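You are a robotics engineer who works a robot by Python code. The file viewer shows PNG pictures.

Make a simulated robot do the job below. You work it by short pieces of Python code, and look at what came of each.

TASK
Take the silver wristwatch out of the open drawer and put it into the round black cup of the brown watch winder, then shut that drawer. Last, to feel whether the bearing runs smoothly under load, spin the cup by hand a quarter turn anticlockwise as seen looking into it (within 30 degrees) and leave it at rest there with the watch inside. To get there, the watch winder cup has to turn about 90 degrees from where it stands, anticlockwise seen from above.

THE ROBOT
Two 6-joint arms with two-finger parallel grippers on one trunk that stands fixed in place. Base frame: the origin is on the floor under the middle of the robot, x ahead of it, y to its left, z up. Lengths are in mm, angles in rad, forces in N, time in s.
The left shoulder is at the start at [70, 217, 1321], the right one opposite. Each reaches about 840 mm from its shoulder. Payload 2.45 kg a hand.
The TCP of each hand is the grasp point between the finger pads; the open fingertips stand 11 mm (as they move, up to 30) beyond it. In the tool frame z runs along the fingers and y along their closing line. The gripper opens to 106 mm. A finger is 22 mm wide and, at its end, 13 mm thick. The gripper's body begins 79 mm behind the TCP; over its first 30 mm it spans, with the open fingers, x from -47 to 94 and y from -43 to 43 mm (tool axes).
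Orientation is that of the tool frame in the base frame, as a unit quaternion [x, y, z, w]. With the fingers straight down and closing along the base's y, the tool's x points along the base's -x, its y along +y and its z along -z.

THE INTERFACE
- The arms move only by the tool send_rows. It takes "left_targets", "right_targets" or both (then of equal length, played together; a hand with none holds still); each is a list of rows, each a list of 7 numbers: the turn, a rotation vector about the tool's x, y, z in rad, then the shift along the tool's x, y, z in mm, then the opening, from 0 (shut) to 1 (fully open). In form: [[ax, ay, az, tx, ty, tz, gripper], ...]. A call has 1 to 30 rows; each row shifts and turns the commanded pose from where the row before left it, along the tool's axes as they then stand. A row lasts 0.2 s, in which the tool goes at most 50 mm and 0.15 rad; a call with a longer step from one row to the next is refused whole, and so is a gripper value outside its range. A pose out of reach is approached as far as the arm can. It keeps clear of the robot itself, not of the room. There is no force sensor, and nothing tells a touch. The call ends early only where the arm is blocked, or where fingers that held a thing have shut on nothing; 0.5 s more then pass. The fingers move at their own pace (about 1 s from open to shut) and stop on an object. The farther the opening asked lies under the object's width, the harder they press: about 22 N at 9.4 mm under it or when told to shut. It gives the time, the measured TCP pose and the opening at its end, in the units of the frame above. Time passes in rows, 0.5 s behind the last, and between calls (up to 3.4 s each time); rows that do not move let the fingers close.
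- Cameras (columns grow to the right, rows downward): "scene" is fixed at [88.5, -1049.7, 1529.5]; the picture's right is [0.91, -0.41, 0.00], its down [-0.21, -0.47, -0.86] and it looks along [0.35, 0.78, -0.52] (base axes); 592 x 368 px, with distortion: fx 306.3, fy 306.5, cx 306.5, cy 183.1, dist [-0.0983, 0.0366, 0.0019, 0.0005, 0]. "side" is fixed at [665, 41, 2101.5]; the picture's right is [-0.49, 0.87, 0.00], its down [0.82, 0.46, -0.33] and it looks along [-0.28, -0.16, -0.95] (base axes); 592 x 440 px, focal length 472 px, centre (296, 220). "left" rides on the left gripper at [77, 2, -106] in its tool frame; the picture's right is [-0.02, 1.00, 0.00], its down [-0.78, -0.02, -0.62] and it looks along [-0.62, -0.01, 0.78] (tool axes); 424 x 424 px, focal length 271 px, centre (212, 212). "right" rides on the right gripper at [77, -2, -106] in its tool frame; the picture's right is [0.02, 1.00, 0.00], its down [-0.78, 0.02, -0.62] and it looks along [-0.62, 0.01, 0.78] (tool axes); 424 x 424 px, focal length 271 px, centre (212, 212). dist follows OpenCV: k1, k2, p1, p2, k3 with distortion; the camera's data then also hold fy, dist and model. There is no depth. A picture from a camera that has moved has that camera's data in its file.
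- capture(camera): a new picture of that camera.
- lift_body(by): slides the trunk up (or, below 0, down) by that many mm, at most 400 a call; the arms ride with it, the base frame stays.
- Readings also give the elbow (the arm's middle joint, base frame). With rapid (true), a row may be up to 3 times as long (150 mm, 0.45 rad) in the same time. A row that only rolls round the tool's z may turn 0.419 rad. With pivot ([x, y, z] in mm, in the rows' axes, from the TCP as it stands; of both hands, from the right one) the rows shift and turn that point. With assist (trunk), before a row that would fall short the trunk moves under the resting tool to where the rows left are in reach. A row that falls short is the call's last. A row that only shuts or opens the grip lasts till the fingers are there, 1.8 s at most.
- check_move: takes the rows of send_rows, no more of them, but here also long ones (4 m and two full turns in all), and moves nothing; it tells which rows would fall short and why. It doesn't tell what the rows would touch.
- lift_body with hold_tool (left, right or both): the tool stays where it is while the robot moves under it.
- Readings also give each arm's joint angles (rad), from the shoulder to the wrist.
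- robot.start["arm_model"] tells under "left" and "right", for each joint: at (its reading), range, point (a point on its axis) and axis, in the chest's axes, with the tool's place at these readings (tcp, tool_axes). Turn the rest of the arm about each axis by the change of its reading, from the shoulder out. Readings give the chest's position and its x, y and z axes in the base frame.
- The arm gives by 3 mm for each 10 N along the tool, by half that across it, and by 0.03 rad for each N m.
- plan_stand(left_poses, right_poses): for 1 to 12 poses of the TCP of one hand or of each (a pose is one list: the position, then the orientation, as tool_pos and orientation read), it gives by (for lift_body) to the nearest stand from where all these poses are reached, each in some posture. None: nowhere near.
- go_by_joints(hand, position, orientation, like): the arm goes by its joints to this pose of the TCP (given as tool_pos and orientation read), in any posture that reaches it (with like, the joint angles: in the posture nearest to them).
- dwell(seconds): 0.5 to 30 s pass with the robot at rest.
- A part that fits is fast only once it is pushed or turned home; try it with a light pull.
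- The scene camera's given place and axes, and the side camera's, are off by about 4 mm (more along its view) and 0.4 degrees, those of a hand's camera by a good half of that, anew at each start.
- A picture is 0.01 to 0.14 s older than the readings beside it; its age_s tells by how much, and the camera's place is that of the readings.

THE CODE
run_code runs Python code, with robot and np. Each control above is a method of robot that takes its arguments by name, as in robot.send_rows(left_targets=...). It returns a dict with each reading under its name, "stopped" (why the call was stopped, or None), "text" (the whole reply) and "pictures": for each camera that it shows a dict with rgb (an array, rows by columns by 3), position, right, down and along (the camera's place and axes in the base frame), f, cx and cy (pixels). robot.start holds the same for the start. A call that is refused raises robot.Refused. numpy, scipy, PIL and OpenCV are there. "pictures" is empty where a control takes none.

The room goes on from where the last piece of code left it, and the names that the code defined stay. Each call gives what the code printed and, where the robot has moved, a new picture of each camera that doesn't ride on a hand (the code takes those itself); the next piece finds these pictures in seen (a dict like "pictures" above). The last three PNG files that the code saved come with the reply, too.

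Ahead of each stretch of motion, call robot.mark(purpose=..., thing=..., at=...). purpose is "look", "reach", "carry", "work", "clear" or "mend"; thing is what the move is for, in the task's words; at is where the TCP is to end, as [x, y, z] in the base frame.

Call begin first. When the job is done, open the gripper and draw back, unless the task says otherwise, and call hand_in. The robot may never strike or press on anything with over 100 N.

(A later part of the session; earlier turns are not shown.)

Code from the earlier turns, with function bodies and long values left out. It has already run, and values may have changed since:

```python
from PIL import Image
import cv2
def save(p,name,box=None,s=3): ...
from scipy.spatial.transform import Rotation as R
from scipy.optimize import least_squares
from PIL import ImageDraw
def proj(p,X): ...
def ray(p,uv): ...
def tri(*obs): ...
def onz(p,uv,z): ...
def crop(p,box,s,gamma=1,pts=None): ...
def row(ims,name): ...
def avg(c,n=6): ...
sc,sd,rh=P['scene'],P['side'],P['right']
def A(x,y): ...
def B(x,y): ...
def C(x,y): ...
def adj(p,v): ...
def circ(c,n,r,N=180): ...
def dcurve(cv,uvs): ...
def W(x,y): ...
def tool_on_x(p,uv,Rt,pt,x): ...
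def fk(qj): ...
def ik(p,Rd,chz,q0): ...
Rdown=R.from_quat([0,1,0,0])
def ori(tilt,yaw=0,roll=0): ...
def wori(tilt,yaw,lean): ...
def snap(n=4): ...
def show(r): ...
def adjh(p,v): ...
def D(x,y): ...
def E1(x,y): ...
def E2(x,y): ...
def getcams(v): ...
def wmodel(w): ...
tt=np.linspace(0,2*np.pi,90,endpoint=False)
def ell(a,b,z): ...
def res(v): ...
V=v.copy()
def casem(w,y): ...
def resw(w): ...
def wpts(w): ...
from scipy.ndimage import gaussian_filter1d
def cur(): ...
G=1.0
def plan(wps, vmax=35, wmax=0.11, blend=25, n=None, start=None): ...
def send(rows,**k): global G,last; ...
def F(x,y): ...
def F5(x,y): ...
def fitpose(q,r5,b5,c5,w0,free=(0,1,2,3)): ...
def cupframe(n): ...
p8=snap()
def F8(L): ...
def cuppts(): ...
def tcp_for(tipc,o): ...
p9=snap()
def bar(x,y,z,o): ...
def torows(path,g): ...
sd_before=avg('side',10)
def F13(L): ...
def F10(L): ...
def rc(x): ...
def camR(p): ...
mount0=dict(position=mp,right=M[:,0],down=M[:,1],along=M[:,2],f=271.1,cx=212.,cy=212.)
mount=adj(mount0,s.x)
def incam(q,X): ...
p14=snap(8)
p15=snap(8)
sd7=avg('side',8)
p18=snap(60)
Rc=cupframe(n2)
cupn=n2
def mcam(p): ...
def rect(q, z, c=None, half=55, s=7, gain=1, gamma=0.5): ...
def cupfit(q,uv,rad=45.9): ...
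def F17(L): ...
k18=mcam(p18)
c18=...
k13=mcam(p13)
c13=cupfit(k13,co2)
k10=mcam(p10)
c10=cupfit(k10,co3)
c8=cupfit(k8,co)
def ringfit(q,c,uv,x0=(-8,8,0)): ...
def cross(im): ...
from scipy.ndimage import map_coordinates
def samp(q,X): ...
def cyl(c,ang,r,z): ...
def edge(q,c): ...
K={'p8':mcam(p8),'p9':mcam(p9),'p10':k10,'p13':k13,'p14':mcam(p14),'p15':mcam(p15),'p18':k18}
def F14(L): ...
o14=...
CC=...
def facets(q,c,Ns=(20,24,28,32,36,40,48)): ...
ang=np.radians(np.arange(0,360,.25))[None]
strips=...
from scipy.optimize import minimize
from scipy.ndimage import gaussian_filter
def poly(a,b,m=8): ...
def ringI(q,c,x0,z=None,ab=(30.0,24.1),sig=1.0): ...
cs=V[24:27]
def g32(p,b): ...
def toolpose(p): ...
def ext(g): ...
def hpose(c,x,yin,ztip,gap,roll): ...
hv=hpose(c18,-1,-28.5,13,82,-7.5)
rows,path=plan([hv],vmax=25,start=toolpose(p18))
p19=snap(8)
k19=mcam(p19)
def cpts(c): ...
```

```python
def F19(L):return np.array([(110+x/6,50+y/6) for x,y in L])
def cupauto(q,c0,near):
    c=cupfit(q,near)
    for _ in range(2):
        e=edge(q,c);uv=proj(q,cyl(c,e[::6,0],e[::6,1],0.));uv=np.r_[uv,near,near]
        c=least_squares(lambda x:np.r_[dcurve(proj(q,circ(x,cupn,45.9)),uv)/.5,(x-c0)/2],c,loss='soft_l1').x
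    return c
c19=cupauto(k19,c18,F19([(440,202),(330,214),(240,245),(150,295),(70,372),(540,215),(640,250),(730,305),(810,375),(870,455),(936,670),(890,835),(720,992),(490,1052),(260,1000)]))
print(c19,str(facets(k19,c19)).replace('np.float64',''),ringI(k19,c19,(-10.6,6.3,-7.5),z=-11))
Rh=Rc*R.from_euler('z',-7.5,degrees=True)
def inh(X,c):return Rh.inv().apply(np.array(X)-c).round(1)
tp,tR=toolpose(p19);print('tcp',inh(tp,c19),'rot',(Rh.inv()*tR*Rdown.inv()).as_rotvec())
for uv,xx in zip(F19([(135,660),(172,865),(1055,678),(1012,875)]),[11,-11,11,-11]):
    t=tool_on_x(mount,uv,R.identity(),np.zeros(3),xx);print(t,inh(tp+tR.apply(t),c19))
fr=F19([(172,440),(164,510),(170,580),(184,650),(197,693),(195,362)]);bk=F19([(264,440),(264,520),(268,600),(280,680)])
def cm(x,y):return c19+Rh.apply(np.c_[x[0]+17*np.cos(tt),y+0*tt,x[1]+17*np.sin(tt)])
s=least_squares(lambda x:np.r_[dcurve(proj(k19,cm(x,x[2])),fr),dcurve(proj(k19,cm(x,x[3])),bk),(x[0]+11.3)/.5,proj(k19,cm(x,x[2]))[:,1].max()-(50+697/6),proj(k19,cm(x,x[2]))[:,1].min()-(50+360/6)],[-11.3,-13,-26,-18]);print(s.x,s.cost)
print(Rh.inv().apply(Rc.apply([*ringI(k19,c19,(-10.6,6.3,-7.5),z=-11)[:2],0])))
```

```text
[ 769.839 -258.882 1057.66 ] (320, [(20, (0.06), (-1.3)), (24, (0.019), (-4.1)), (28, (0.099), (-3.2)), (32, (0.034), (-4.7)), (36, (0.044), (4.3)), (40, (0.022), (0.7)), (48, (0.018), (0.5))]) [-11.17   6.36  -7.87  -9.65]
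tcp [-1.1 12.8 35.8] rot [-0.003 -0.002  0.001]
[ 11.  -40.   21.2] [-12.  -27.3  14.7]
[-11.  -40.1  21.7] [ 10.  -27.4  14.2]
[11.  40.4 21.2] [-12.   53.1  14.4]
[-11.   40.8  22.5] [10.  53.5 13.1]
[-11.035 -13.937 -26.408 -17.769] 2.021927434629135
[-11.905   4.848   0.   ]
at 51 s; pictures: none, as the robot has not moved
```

```python
def rel(steps):
    # steps in cup-like axes (x up-slope, y left, z out of the cup) and gap in mm
    return [[0,0,0,-float(a),float(b),-float(c),float(g)/106] for a,b,c,g in steps]
robot.mark(purpose='mend',thing='silver wristwatch',at=[float(x) for x in tp+Rh.apply([1.5,1.2,-24])])
send(rel([(.5,-.6,-5,82),(0,-.2,-5,82),(0,0,-4,82),(0,.4,-4,82),(.4,.7,-3,82),(.6,.9,-3,82)]))
p20=snap(4);k20=mcam(p20);print(inh(toolpose(p20)[0],c19))
row([crop(k20,(80,80,310,290),5,.45,cpts(c19))],'a.png')
```

```text
None 53.0 [767.4, -245.1, 1070.2] [0.063, 0.968, 0.01, 0.242] gap 81.6 [1.014, 0.047, 0.0, 0.728, 0.033, -1.25, 0.093] [4.8, 0.9, 1370.9]
[ 0.8 14.4 13. ]
at 53 s; pictures: scene, side, a.png
```

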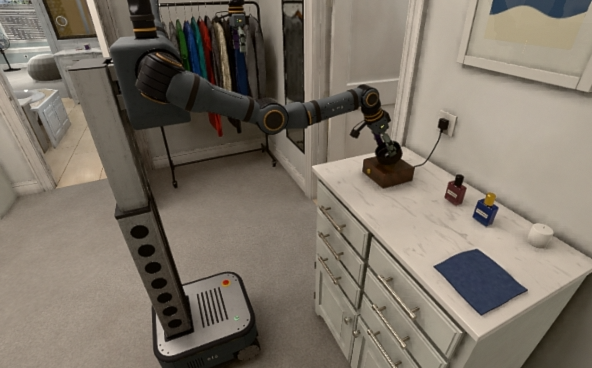

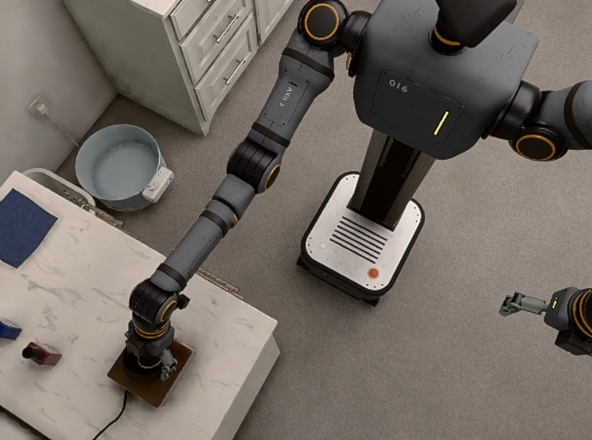

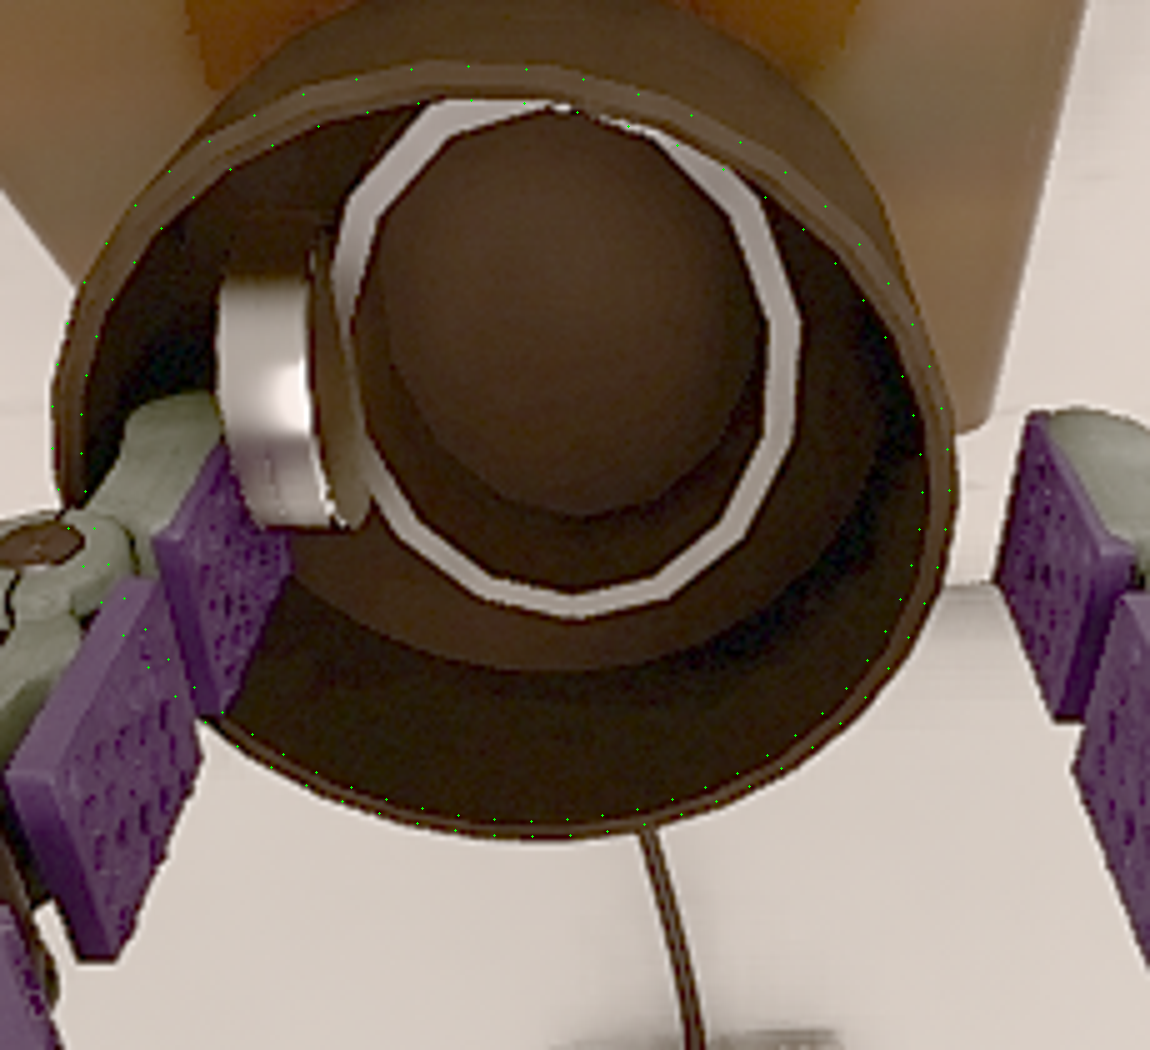

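```python
def nearrim(q,c):
    o=Rc.inv().apply(q['position']-c);a0=np.arctan2(o[1],o[0]);ang=a0+np.radians(np.arange(-40,41,8));rr=np.arange(44,48.5,.05)
    I=np.mean([samp(q,cyl(c,ang[:,None]+d,rr[None],0.)) for d in np.radians(np.arange(-4,4.1,1))],0)
    r=rr[np.argmin(gaussian_filter1d(I,8,axis=1,order=1),1)];return proj(q,cyl(c,ang,r,0.))
def state(c0,x0,name='a.png'):
    p=snap(3);q=mcam(p);c=cupauto(q,c0,nearrim(q,c0));c=cupauto(q,c0,nearrim(q,c))
    x=ringI(q,c,x0,z=-11,sig=3);x=ringI(q,c,x[:3],z=-11)
    print('cup',c,'facet',str(facets(q,c,(28,))).replace('np.float64',''),'ring',x[:3],'ring in hand axes',inh(c+Rc.apply([x[0],x[1],0]),c),'tcp',inh(toolpose(p)[0],c))
    L=poly(30,24.1,4);X=c+Rc.apply(R.from_euler('z',x[2],degrees=True).apply(np.c_[L,np.full(len(L),-11)])+[x[0],x[1],0])
    row([crop(q,(70,60,330,290),4.5,.45,np.r_[cpts(c),X])],name);return p,q,c,x
c20=cupauto(k20,c19,nearrim(k20,c19));print(c20,facets(k20,c20,(28,)),ringI(k20,c20,(-11,6.4,-7.5),z=-11),inh(toolpose(p20)[0],c20))
robot.mark(purpose='mend',thing='silver wristwatch',at=[float(x) for x in cur()[0]+Rh.apply([5,3.3,0])])
send(rel([(.6,.85,0,78.9),(1.0,.85,0,75.8),(1.5,.8,0,72.7),(1.9,.8,0,69.6)]))
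p21,k21,c21,x21=state(c20,(-5,15,-7.5))
```

```text
[ 768.304 -258.123 1058.908] (320, [(28, np.float64(0.12), np.float64(-1.8))]) [-11.29   6.16  -6.55  -9.94] [ 1.7 13.7 11.1]
None 54.3 [771.8, -243.1, 1072.3] [0.063, 0.969, 0.012, 0.24] gap 69.6 [1.052, 0.045, 0.0, 0.665, 0.031, -1.227, 0.094] [4.6, -0.2, 1370.9]
cup [ 769.827 -258.904 1058.415] facet (291, [(28, (0.116), (1.0))]) ring [-3.72 13.54 -9.55] ring in hand axes [-5.5 12.9  0. ] tcp [ 6.4 15.9 11.8]
at 54 s; pictures: scene, side, a.png
```

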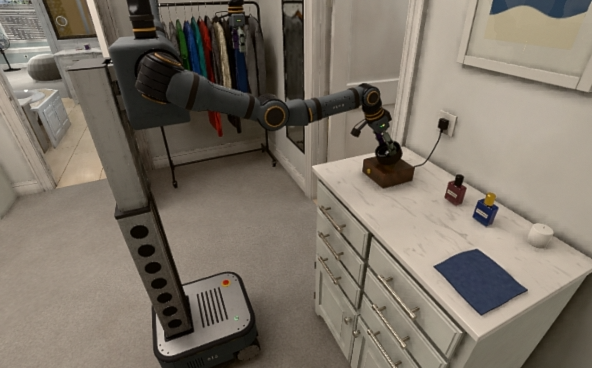

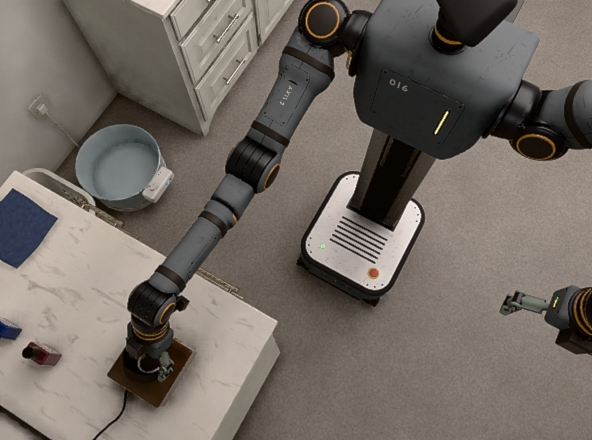

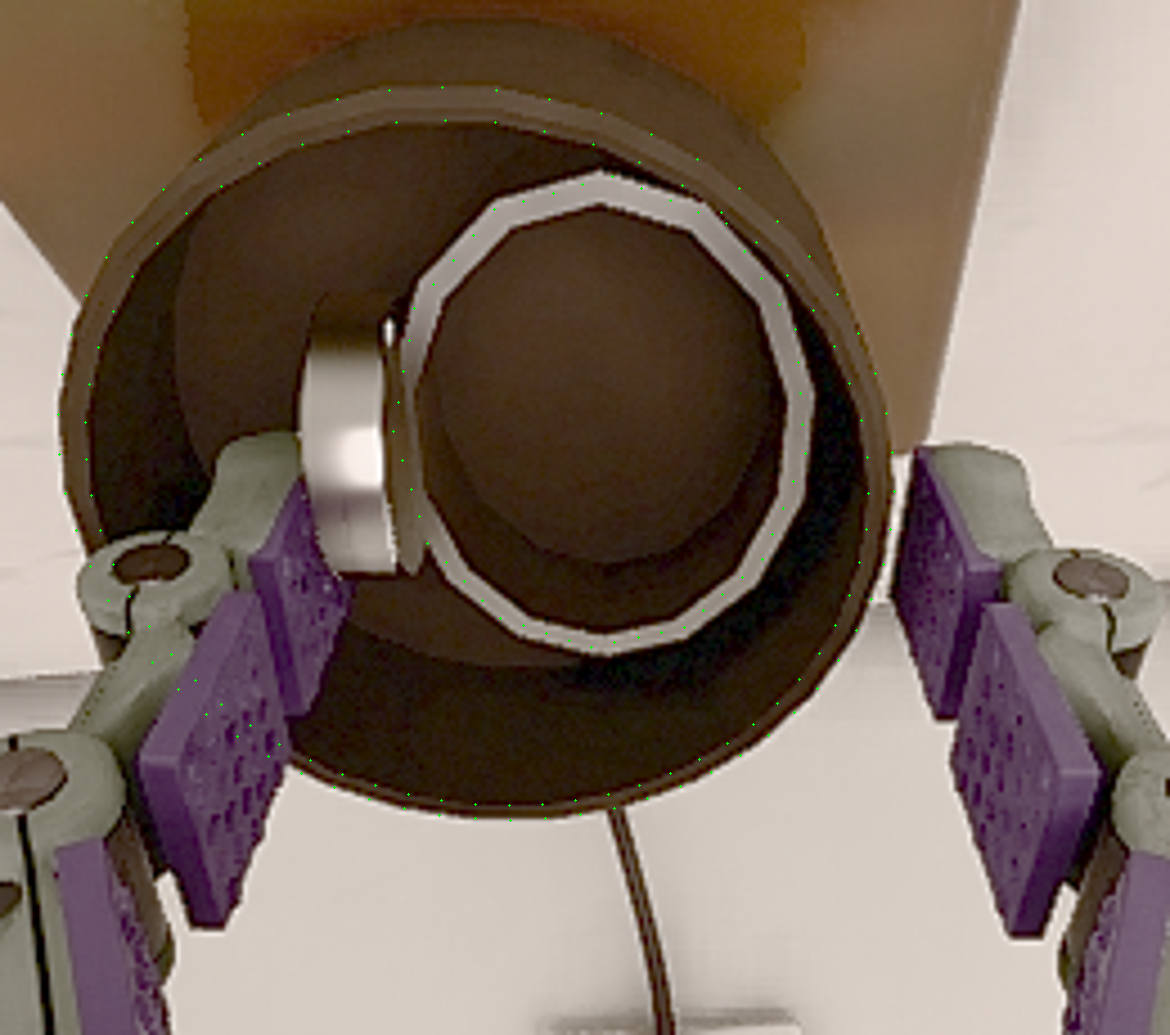

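```python
robot.mark(purpose='mend',thing='silver wristwatch',at=[float(x) for x in cur()[0]+Rh.apply([5.5,1.9,0])])
send(rel([(1.0,.9,0,66.5),(2.0,.3,0,63.4),(2.5,.7,0,63.4)]))
p22,k22,c22,x22=state(c21,(2,17,-8))
```

```text
None 55.4 [777.7, -244.5, 1076.0] [0.063, 0.968, 0.01, 0.241] gap 64.4 [1.098, 0.042, 0.0, 0.592, 0.023, -1.197, 0.098] [4.1, -0.3, 1370.9]
cup [ 769.533 -259.149 1057.919] facet (288, [(28, (0.13), (-3.2))]) ring [-3.65 14.88  4.7 ] ring in hand axes [-5.6 14.3 -0. ] tcp [12.9 15.8 12. ]
at 55 s; pictures: scene, side, a.png
```

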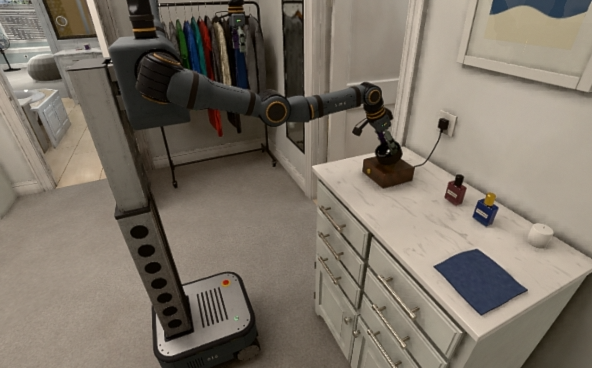

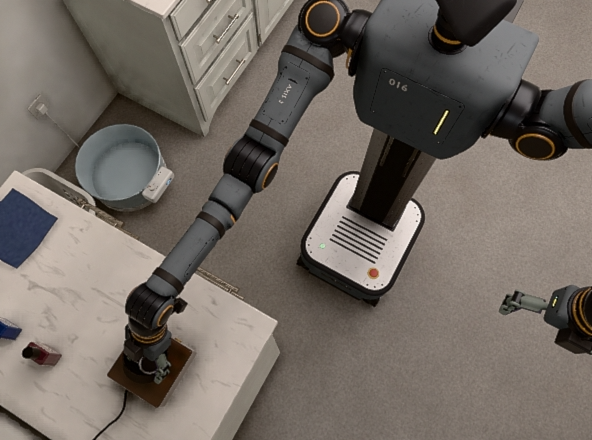

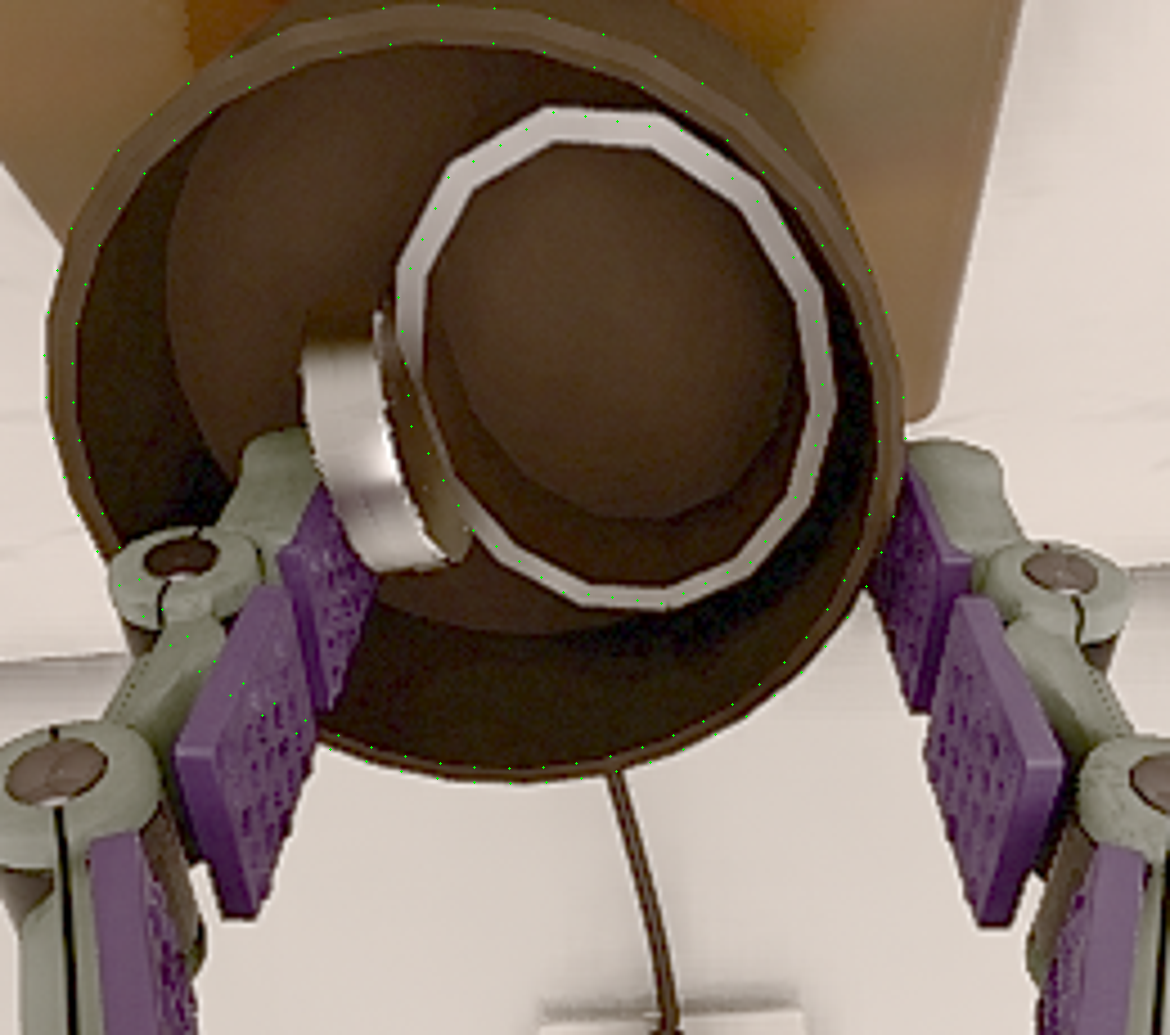

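```python
robot.mark(purpose='mend',thing='silver wristwatch',at=[float(x) for x in cur()[0]+Rh.apply([-12,3.2,0])])
send(rel([(-2,.7,0,67.5),(-4,.4,0,67.5),(-4,0,0,67.5),(-2,.6,0,67.5),(0,1.5,0,67.5)]))
p23,k23,c23,x23=state(c22,(0,16,-7))
def info(x):
    cw=R.from_euler('z',-x[2],degrees=True).apply([x[0],x[1],0]);print('ring in watch axes',cw[:2],'COM dir',[round(float(np.degrees(np.arctan2(cw[1]-d,cw[0]))+x[2]),1) for d in(4,6,9)])
info(x23)
```

```text
None 56.6 [767.8, -240.8, 1071.8] [0.065, 0.967, 0.012, 0.245] gap 68.5 [1.007, 0.037, 0.0, 0.74, 0.023, -1.25, 0.106] [4.5, -0.2, 1370.9]
cup [ 768.979 -259.807 1057.837] facet (295, [(28, (0.075), (-0.7))]) ring [-0.74 15.72 -9.41] ring in hand axes [-2.8 15.5  0. ] tcp [ 1.6 18.  12.3]
ring in watch axes [-3.3   15.387] COM dir [96.8, 100.0, 107.9]
at 57 s; pictures: scene, side, a.png
```

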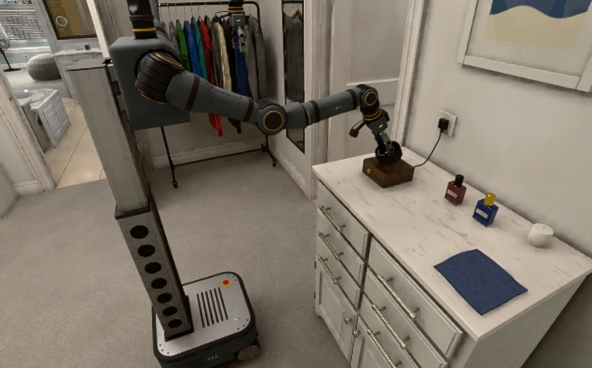

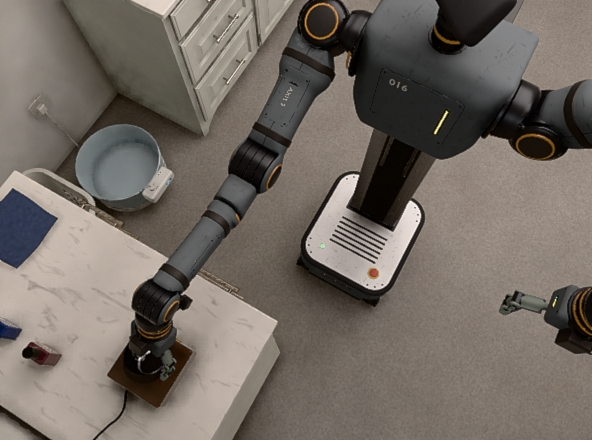

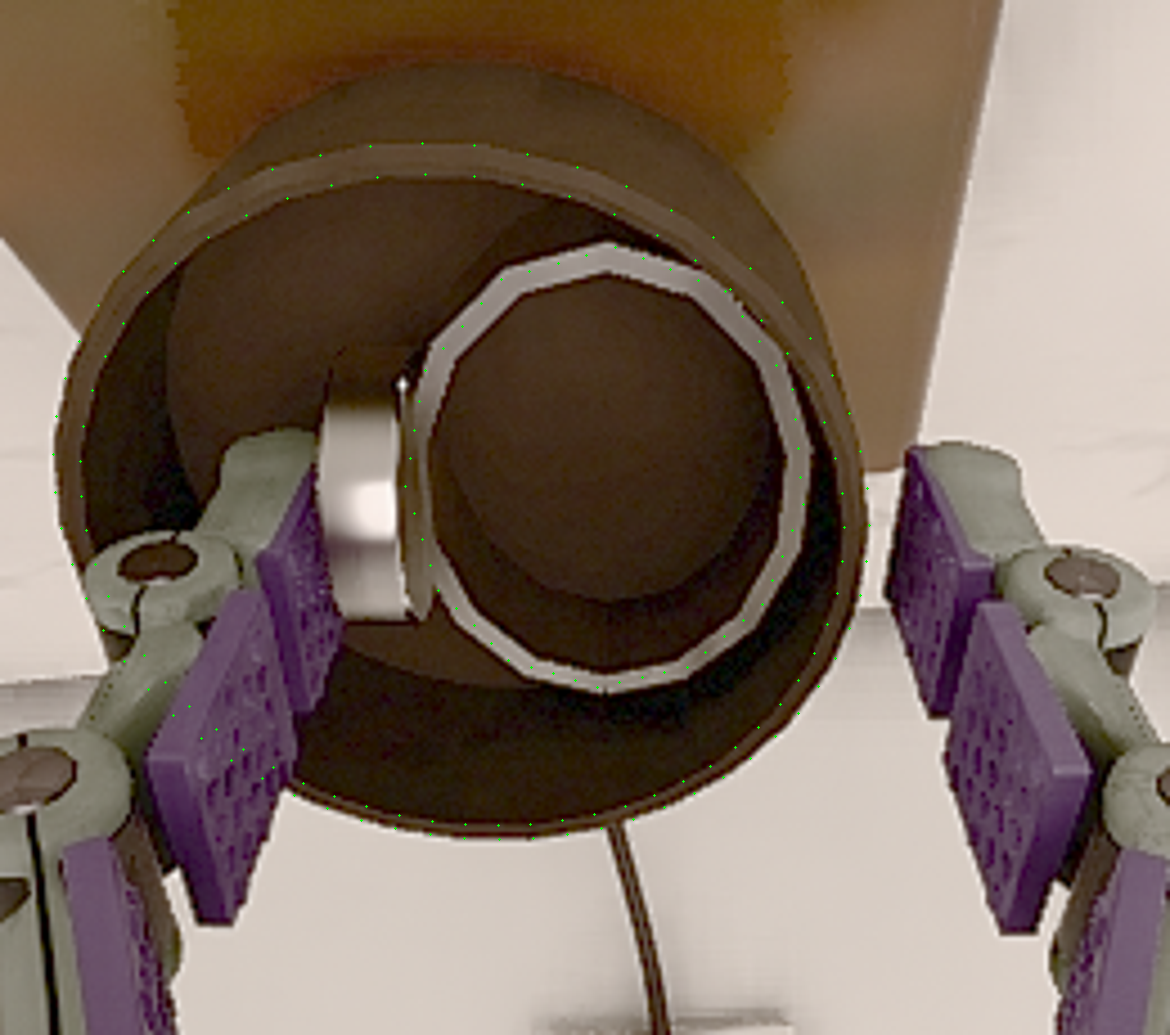

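```python
robot.mark(purpose='mend',thing='silver wristwatch',at=[float(x) for x in cur()[0]+Rh.apply([5.5,3,0])])
send(rel([(.5,1.4,0,67.5),(1,1.1,0,67.5),(2,.5,0,67.5),(2,0,0,67.5)]))
p24,k24,c24,x24=state(c23,(3,17,-8));info(x24)
def wshift():
    p=avg('side',2);msk=np.zeros((100,100),np.uint8);msk[78:]=255;msk[55:,:20]=255;msk[30:,82:]=255
    print('winder shift px',cv2.findTransformECC(g32(sd,(100,310,200,410)),g32(p,(100,310,200,410)),np.eye(2,3,dtype=np.float32),cv2.MOTION_TRANSLATION,(3,100,1e-6),msk,3)[1][:,2])
wshift()
```

```text
None 57.8 [770.0, -237.7, 1073.9] [0.066, 0.968, 0.012, 0.242] gap 68.0 [1.038, 0.033, 0.0, 0.689, 0.019, -1.236, 0.11] [4.1, 0.2, 1370.9]
cup [ 774.533 -259.029 1051.65 ] facet (82, [(28, (0.158), (4.5))]) ring [ 1.75 18.86 -5.3 ] ring in hand axes [-0.7 18.9 -0. ] tcp [ 1.8 21.2 20.2]
ring in watch axes [ 0.    18.941] COM dir [84.7, 84.7, 84.7]
winder shift px [1.924 1.028]
at 58 s; pictures: scene, side, a.png
```

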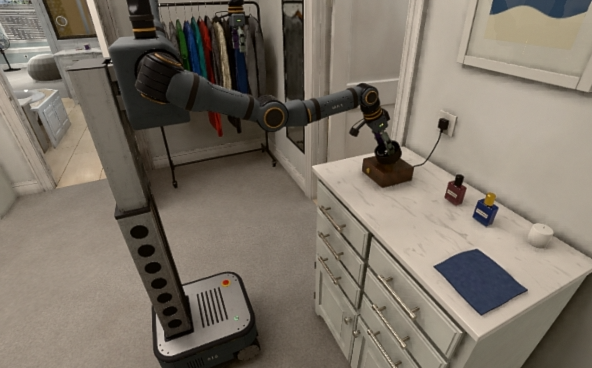

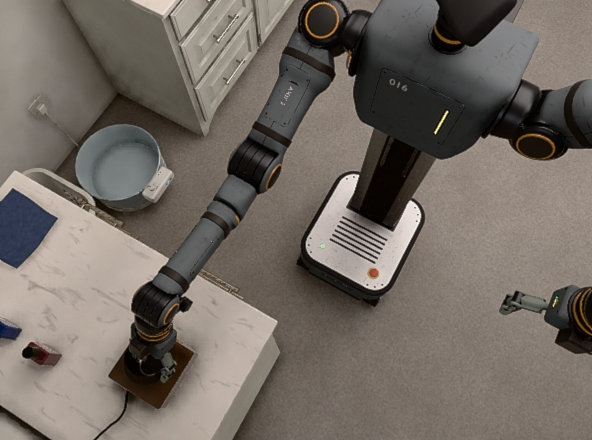

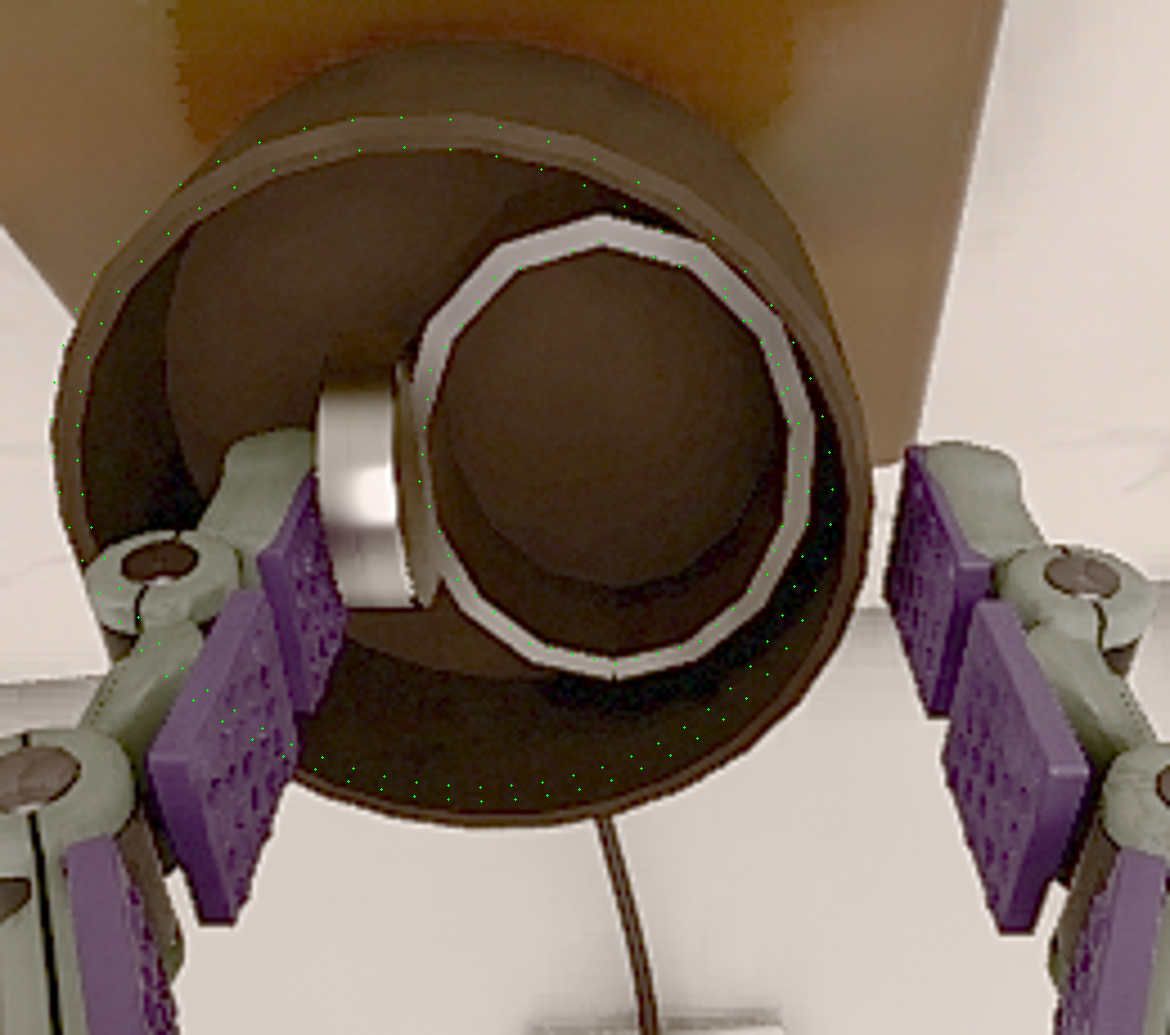

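```python
def F24(L):return np.array([(70+x/4.5,60+y/4.5) for x,y in L])
def restate(p,q,c0,x0,name='a.png'):
    c=cupauto(q,c0,nearrim(q,c0));c=cupauto(q,c,nearrim(q,c))
    x=ringI(q,c,x0,z=-11,sig=3);x=ringI(q,c,x[:3],z=-11)
    print('cup',c,'facet',str(facets(q,c,(28,))).replace('np.float64',''),'ring',x[:3],'tcp',inh(toolpose(p)[0],c));info(x)
    L=poly(30,24.1,4);X=c+Rc.apply(R.from_euler('z',x[2],degrees=True).apply(np.c_[L,np.full(len(L),-11)])+[x[0],x[1],0])
    row([crop(q,(70,60,330,290),4.5,.45,np.r_[cpts(c),X])],name);return c,x
c0=cupfit(k24,F24([(52,440),(75,315),(200,170),(420,115),(620,155),(790,290),(872,500),(835,650),(745,753),(620,813),(500,829),(380,813)]))
c24,x24=restate(p24,k24,c0,(1,16,-7))
```

```text
cup [ 769.35  -255.186 1057.719] facet (292, [(28, (0.09), (1.5))]) ring [-1.22 15.69 -7.74] tcp [ 4.  17.7 12.4]
ring in watch axes [-3.322 15.383] COM dir [98.5, 101.8, 109.8]
at 58 s; pictures: a.png
```

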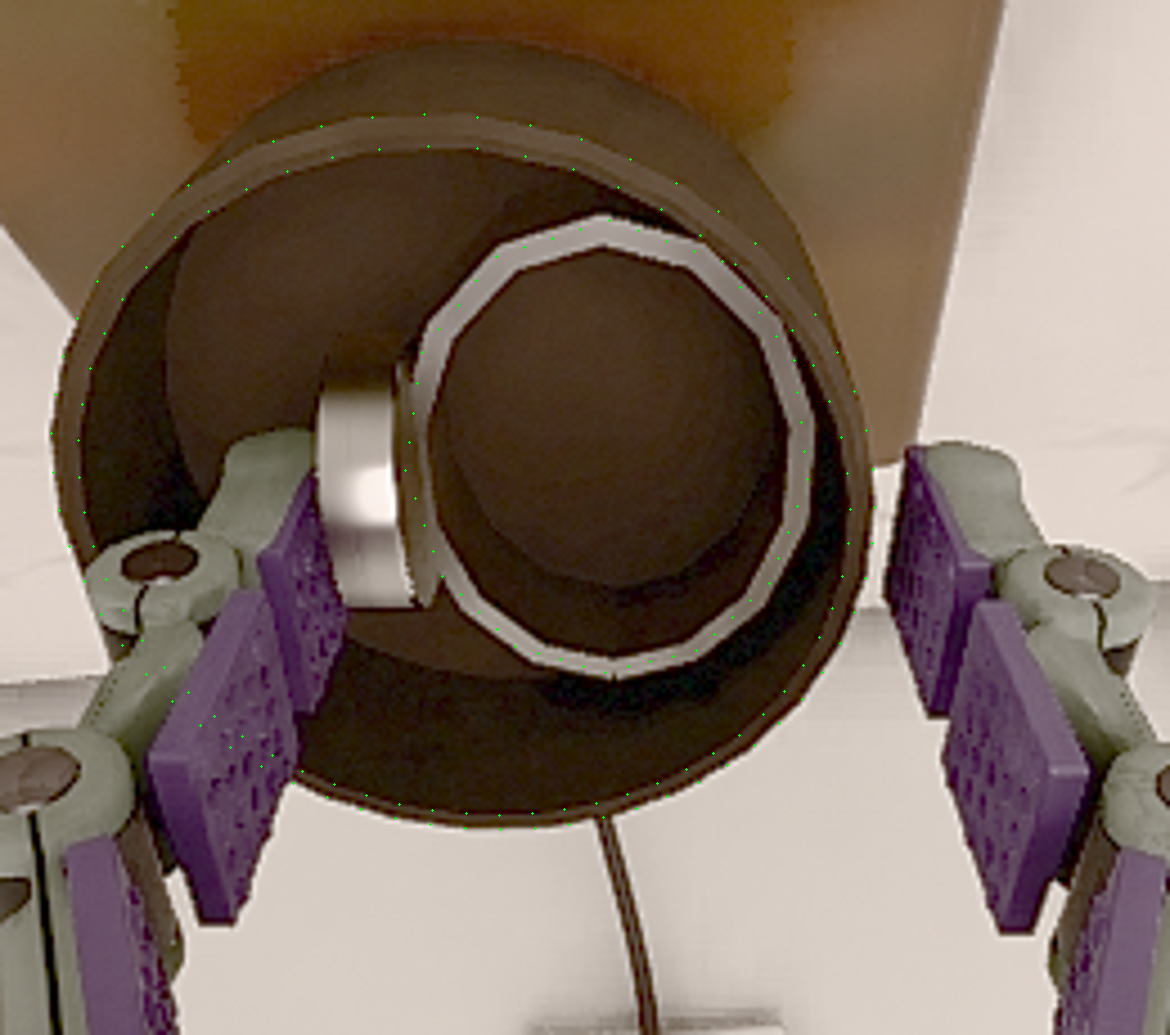

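```python
K.update(p19=k19,p20=k20,p21=k21,p22=k22,p23=k23,p24=k24);CC.update(p19=c19,p20=c20,p21=c21,p22=c22,p23=c23,p24=c24)
def prof(q,c,a0,a1,r0,r1,z,sign,sm=5):
    ang=np.radians(np.arange(a0,a1,.5));rr=np.arange(r0,r1,.05);I=samp(q,cyl(c,ang[:,None],rr[None],z))
    g=gaussian_filter1d(gaussian_filter1d(I,sm,axis=1,order=1),1.5,axis=0)*sign;m=g.max(1,keepdims=True);wt=np.clip(g-.5*m,0,None)
    return ang,(wt*rr).sum(1)/np.maximum(wt.sum(1),1e-9),m[:,0]
def phase(a,r,ok):
    w=ok.astype(float);r=np.where(ok,r,0);d=np.clip(r-gaussian_filter1d(r*w,14)/np.maximum(gaussian_filter1d(w,14),1e-6),-.35,.35)*w
    z=(d*np.exp(28j*a)).sum()/w.sum()*2;return (round(abs(z),2),round(np.degrees(np.angle(z))/28,1)),d
def facets2(q,c):
    o=Rc.inv().apply(q['position']-c);a0=np.degrees(np.arctan2(o[1],o[0]))%360;a0=round(a0)
    e=edge(q,c);a,r,m=prof(q,c,a0-360,a0,44,48,0.,1);ok=np.isin(np.round(np.degrees(a)%360*2),np.round(np.degrees(e[:,0])*2))&(abs(r-45.9)<1.2)
    f1,d1=phase(a,r,ok)
    a2,r2,m=prof(q,c,a0-45,a0+45,44.7,47.3,0.,-1);f2,d2=phase(a2,r2,m>0)
    a3,r3,m=prof(q,c,a0-45,a0+45,41.5,44,0.,-1);f3,d3=phase(a3,r3,(m>.5*np.median(m))&(m<2*np.median(m))&(abs(r3-np.median(r3))<.6))
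    return [f1,f2,f3],[(a,d1),(a2,d2)]
im=Image.new('RGB',(1440,70*len(K)),'white');dr=ImageDraw.Draw(im)
for j in range(28):dr.line([j*1440/28,0,j*1440/28,im.height],fill=(200,200,200))
for i,k in enumerate(K):
    f,ds=facets2(K[k],CC[k]);print(k,str(f).replace('np.float64',''));dr.text((2,70*i+2),k,fill='black')
    for (a,d),col in zip(ds,['blue','red']):
        for aa,dd in zip(a,d):
            if dd!=0:x_=((np.degrees(aa)+90)%360)*4;y_=70*i+35-dd*90;dr.ellipse([x_-1,y_-1,x_+1,y_+1],fill=col)
im.save('a.png')
```

```text
p8 [((0.1), (0.3)), ((0.11), (0.2)), ((0.08), (-0.4))]
p9 [((0.08), (-0.3)), ((0.11), (-0.2)), ((0.08), (-1.0))]
code45:9: RuntimeWarning: invalid value encountered in scalar divide
  z=(d*np.exp(28j*a)).sum()/w.sum()*2;return (round(abs(z),2),round(np.degrees(np.angle(z))/28,1)),d
p10 [((0.11), (-1.6)), ((0.11), (-1.4)), ((nan), (nan))]
p13 [((0.11), (-1.4)), ((0.11), (-1.1)), ((0.02), (-5.1))]
p14 [((0.13), (-1.6)), ((0.11), (-1.0)), ((0.13), (-1.5))]
p15 [((0.1), (-0.6)), ((0.1), (-1.2)), ((nan), (nan))]
p18 [((0.11), (-2.1)), ((0.09), (-3.0)), ((0.03), (5.1))]
p19 [((0.1), (-3.2)), ((0.09), (-3.0)), ((0.0), (4.7))]
p20 [((0.09), (-1.7)), ((0.13), (-1.4)), ((0.07), (-1.3))]
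p21 [((0.11), (0.8)), ((0.09), (1.1)), ((0.06), (0.8))]
p22 [((0.11), (-3.0)), ((0.1), (-3.6)), ((0.07), (-1.3))]
p23 [((0.08), (-0.4)), ((0.1), (-0.0)), ((0.07), (-1.6))]
p24 [((0.11), (1.5)), ((0.11), (1.6)), ((0.04), (-0.5))]
at 58 s; pictures: a.png
```

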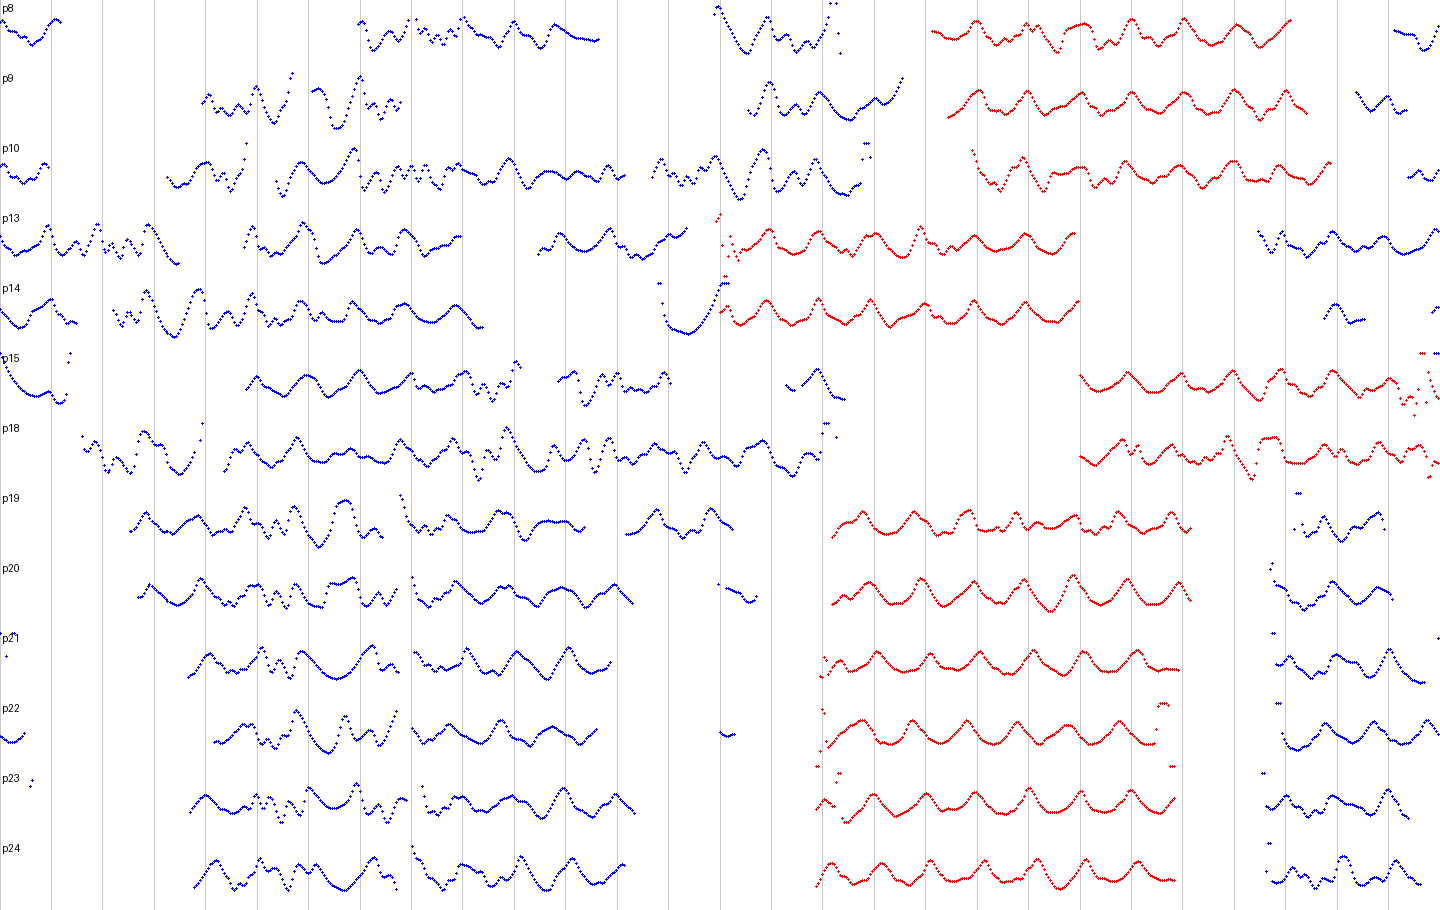

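```python
robot.mark(purpose='reach',thing='watch winder cup',at=[float(x) for x in cur()[0]+Rh.apply([4,-2.5,0])])
send(rel([(0,-1,0,62),(0,-1.5,0,57),(0,0,0,57),(2,0,0,57),(2,0,0,57)]))
def coarse(q,c0):
    # widest-range search for the rim: dark inside, bright outside on the far half
    o=Rc.inv().apply(q['position']-c0);ang=np.arctan2(o[1],o[0])+np.radians(np.arange(70,291,4));best=None
    for dx in np.arange(-7,7.1,1):
        for dy in np.arange(-7,7.1,1):
            c=c0+[dx,dy,0];sc_=(np.minimum(samp(q,cyl(c,ang,47,0.)),100)-np.minimum(samp(q,cyl(c,ang,44.8,0.)),100)).sum()
            if best is None or sc_>best[0]:best=(sc_,c)
    return best[1]
p25=snap(3);k25=mcam(p25);c25,x25=restate(p25,k25,coarse(k25,c24),(1,16,-7));print(str(facets2(k25,c25)[0]).replace('np.float64',''));wshift()
```

```text
None 59.3 [774.3, -236.1, 1074.0] [0.067, 0.969, 0.011, 0.237] gap 62.9 [1.075, 0.033, 0.0, 0.628, 0.017, -1.218, 0.112] [4.1, 1.6, 1369.2]
cup [ 774.356 -250.766 1057.698] facet (280, [(28, (0.118), (-0.8))]) ring [-0.55 15.68 -9.76] tcp [ 4.1 15.4 13.7]
ring in watch axes [-3.2  15.36] COM dir [96.0, 99.1, 107.0]
[((0.11), (-0.5)), ((0.09), (-0.3)), ((0.08), (-2.1))]
winder shift px [1.578 3.565]
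at 59 s; pictures: scene, side, a.png
```

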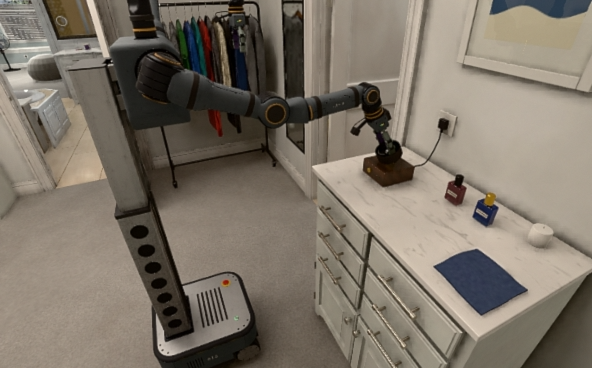

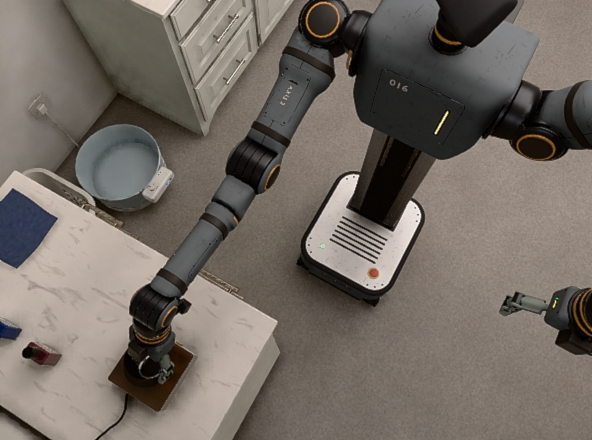

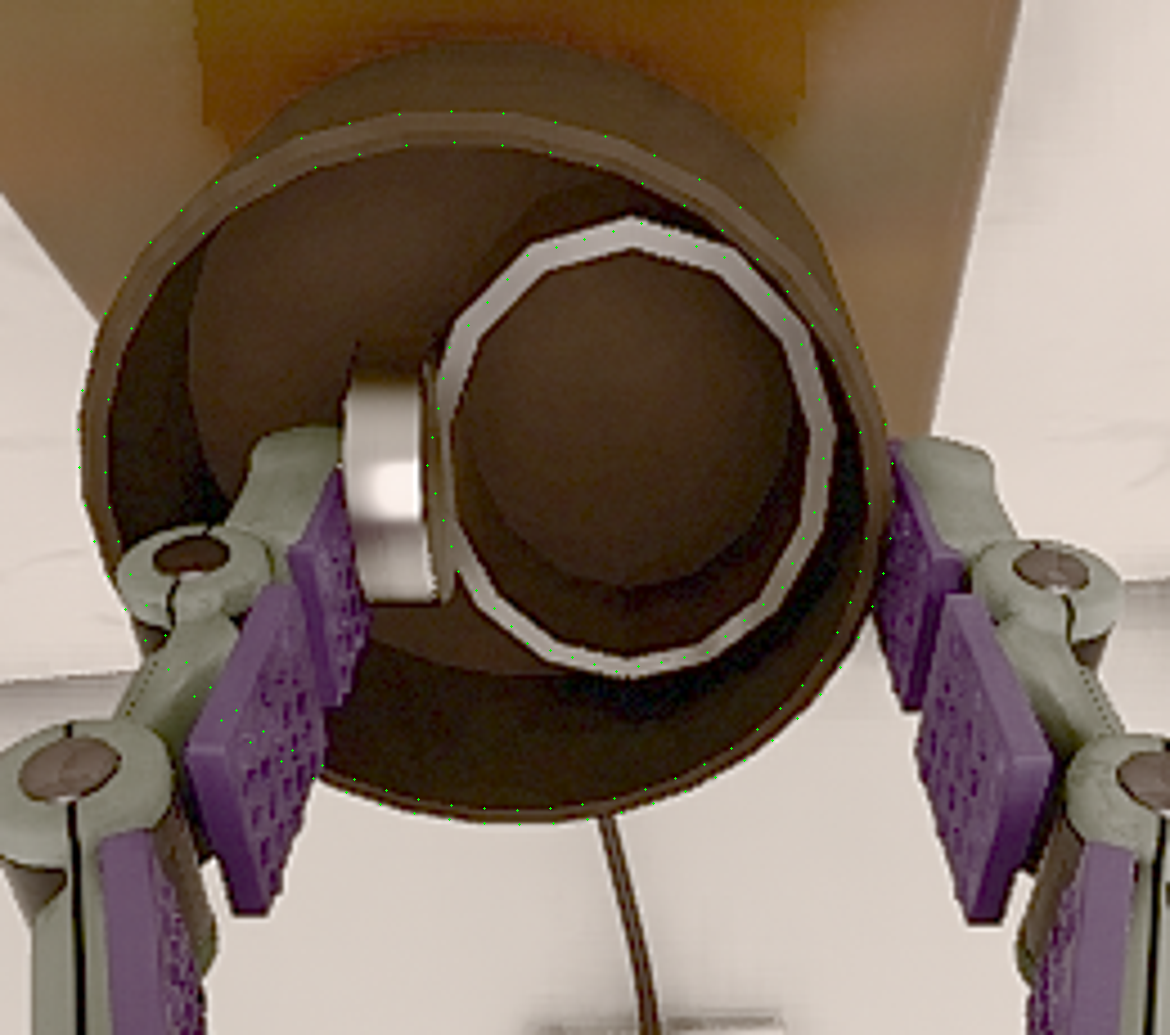

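```python
tp,tR=toolpose(p25)
sp=np.array([1,2,3]+[4]*11+[3,2,1.]);s=np.cumsum(sp)/sp.sum();turn=np.radians(104)
path=[];rows=[];pp_,Rp=tp,tR
for a in s:
    r_=R.from_rotvec(cupn*turn*a);p=c25+r_.apply(tp-c25)+a*np.array([-5,-7.5,0]);Rn=r_*tR
    rows.append([float(v) for v in np.r_[(Rp.inv()*Rn).as_rotvec(),Rp.inv().apply(p-pp_),G]]);pp_,Rp=p,Rn
ck=robot.check_move(right_targets=rows)['text'];print(ck)
assert ck.startswith('every row')
robot.mark(purpose='work',thing='watch winder cup',at=[float(x) for x in pp_])
send(rows)
Rh=Rc*R.from_euler('z',96,degrees=True)
p26=snap(3);k26=mcam(p26);c26,x26=restate(p26,k26,coarse(k26,c25+[-5,-7.5,0]),(-15,-4,94));print(str(facets2(k26,c26)[0]).replace('np.float64',''));wshift()
```

```text
every row is in reach
None 63.1 [751.1, -256.5, 1064.2] [0.723, -0.645, 0.186, -0.163] gap 62.9 [0.909, 0.077, 0.0, 0.892, 0.066, -1.299, -1.733] [6.5, 0.5, 1370.2]
Traceback (most recent call last):
  File "code47", line 13, in <module>
    p26=snap(3);k26=mcam(p26);c26,x26=restate(p26,k26,coarse(k26,c25+[-5,-7.5,0]),(-15,-4,94));print(str(facets2(k26,c26)[0]).replace('np.float64',''));wshift()
                                      ~~~~~~~^^^^^^^^^^^^^^^^^^^^^^^^^^^^^^^^^^^^^^^^^^^^^^^^^
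  File "code44", line 4, in restate
    c=cupauto(q,c0,nearrim(q,c0));c=cupauto(q,c,nearrim(q,c))
                                    ~~~~~~~^^^^^^^^^^^^^^^^^^
  File "code38", line 6, in cupauto
    e=edge(q,c);uv=proj(q,cyl(c,e[::6,0],e[::6,1],0.));uv=np.r_[uv,near,near]
                                ~^^^^^^^
IndexError: too many indices for array: array is 1-dimensional, but 2 were indexed
at 63 s; pictures: scene, side
```

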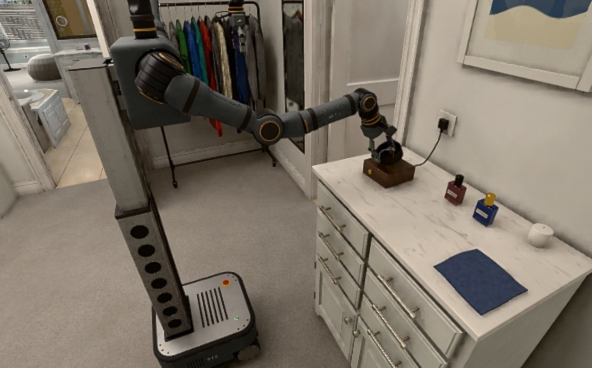

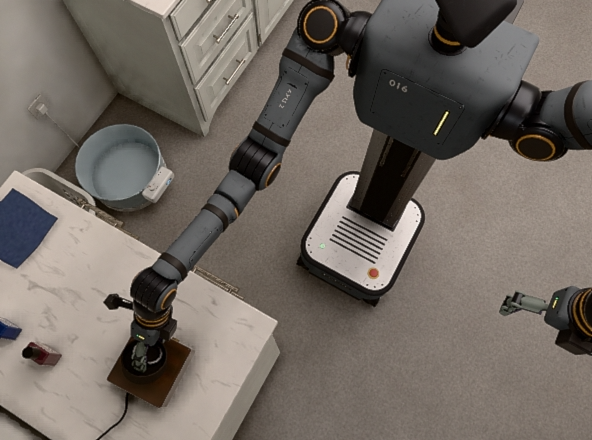

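```python
t5,R5=toolpose(p25);t6,R6=toolpose(p26);c26=t6+R6.apply(R5.inv().apply(c25-t5));print(c26,np.degrees((R6*R5.inv()).as_rotvec()@cupn));wshift()
row([crop(k26,(70,60,330,290),4.5,.45,cpts(c26))],'b.png')
try:
    c26,x26=restate(p26,k26,c26,(-15,-4,94));print(str(facets2(k26,c26)[0]).replace('np.float64',''))
except Exception as e:print(e)
```

```text
[ 771.619 -259.206 1058.583] 104.36109367032878
winder shift px [1.097 0.764]
cup [ 770.371 -260.183 1059.623] facet (287, [(28, (0.157), (0.3))]) ring [-14.06  -3.97  95.51] tcp [ 4.7 14.8 12.1]
ring in watch axes [-2.602 14.376] COM dir [199.6, 202.8, 211.3]
[((0.12), (0.3)), ((0.02), (-1.3)), ((0.09), (3.9))]
at 63 s; pictures: b.png, a.png
```

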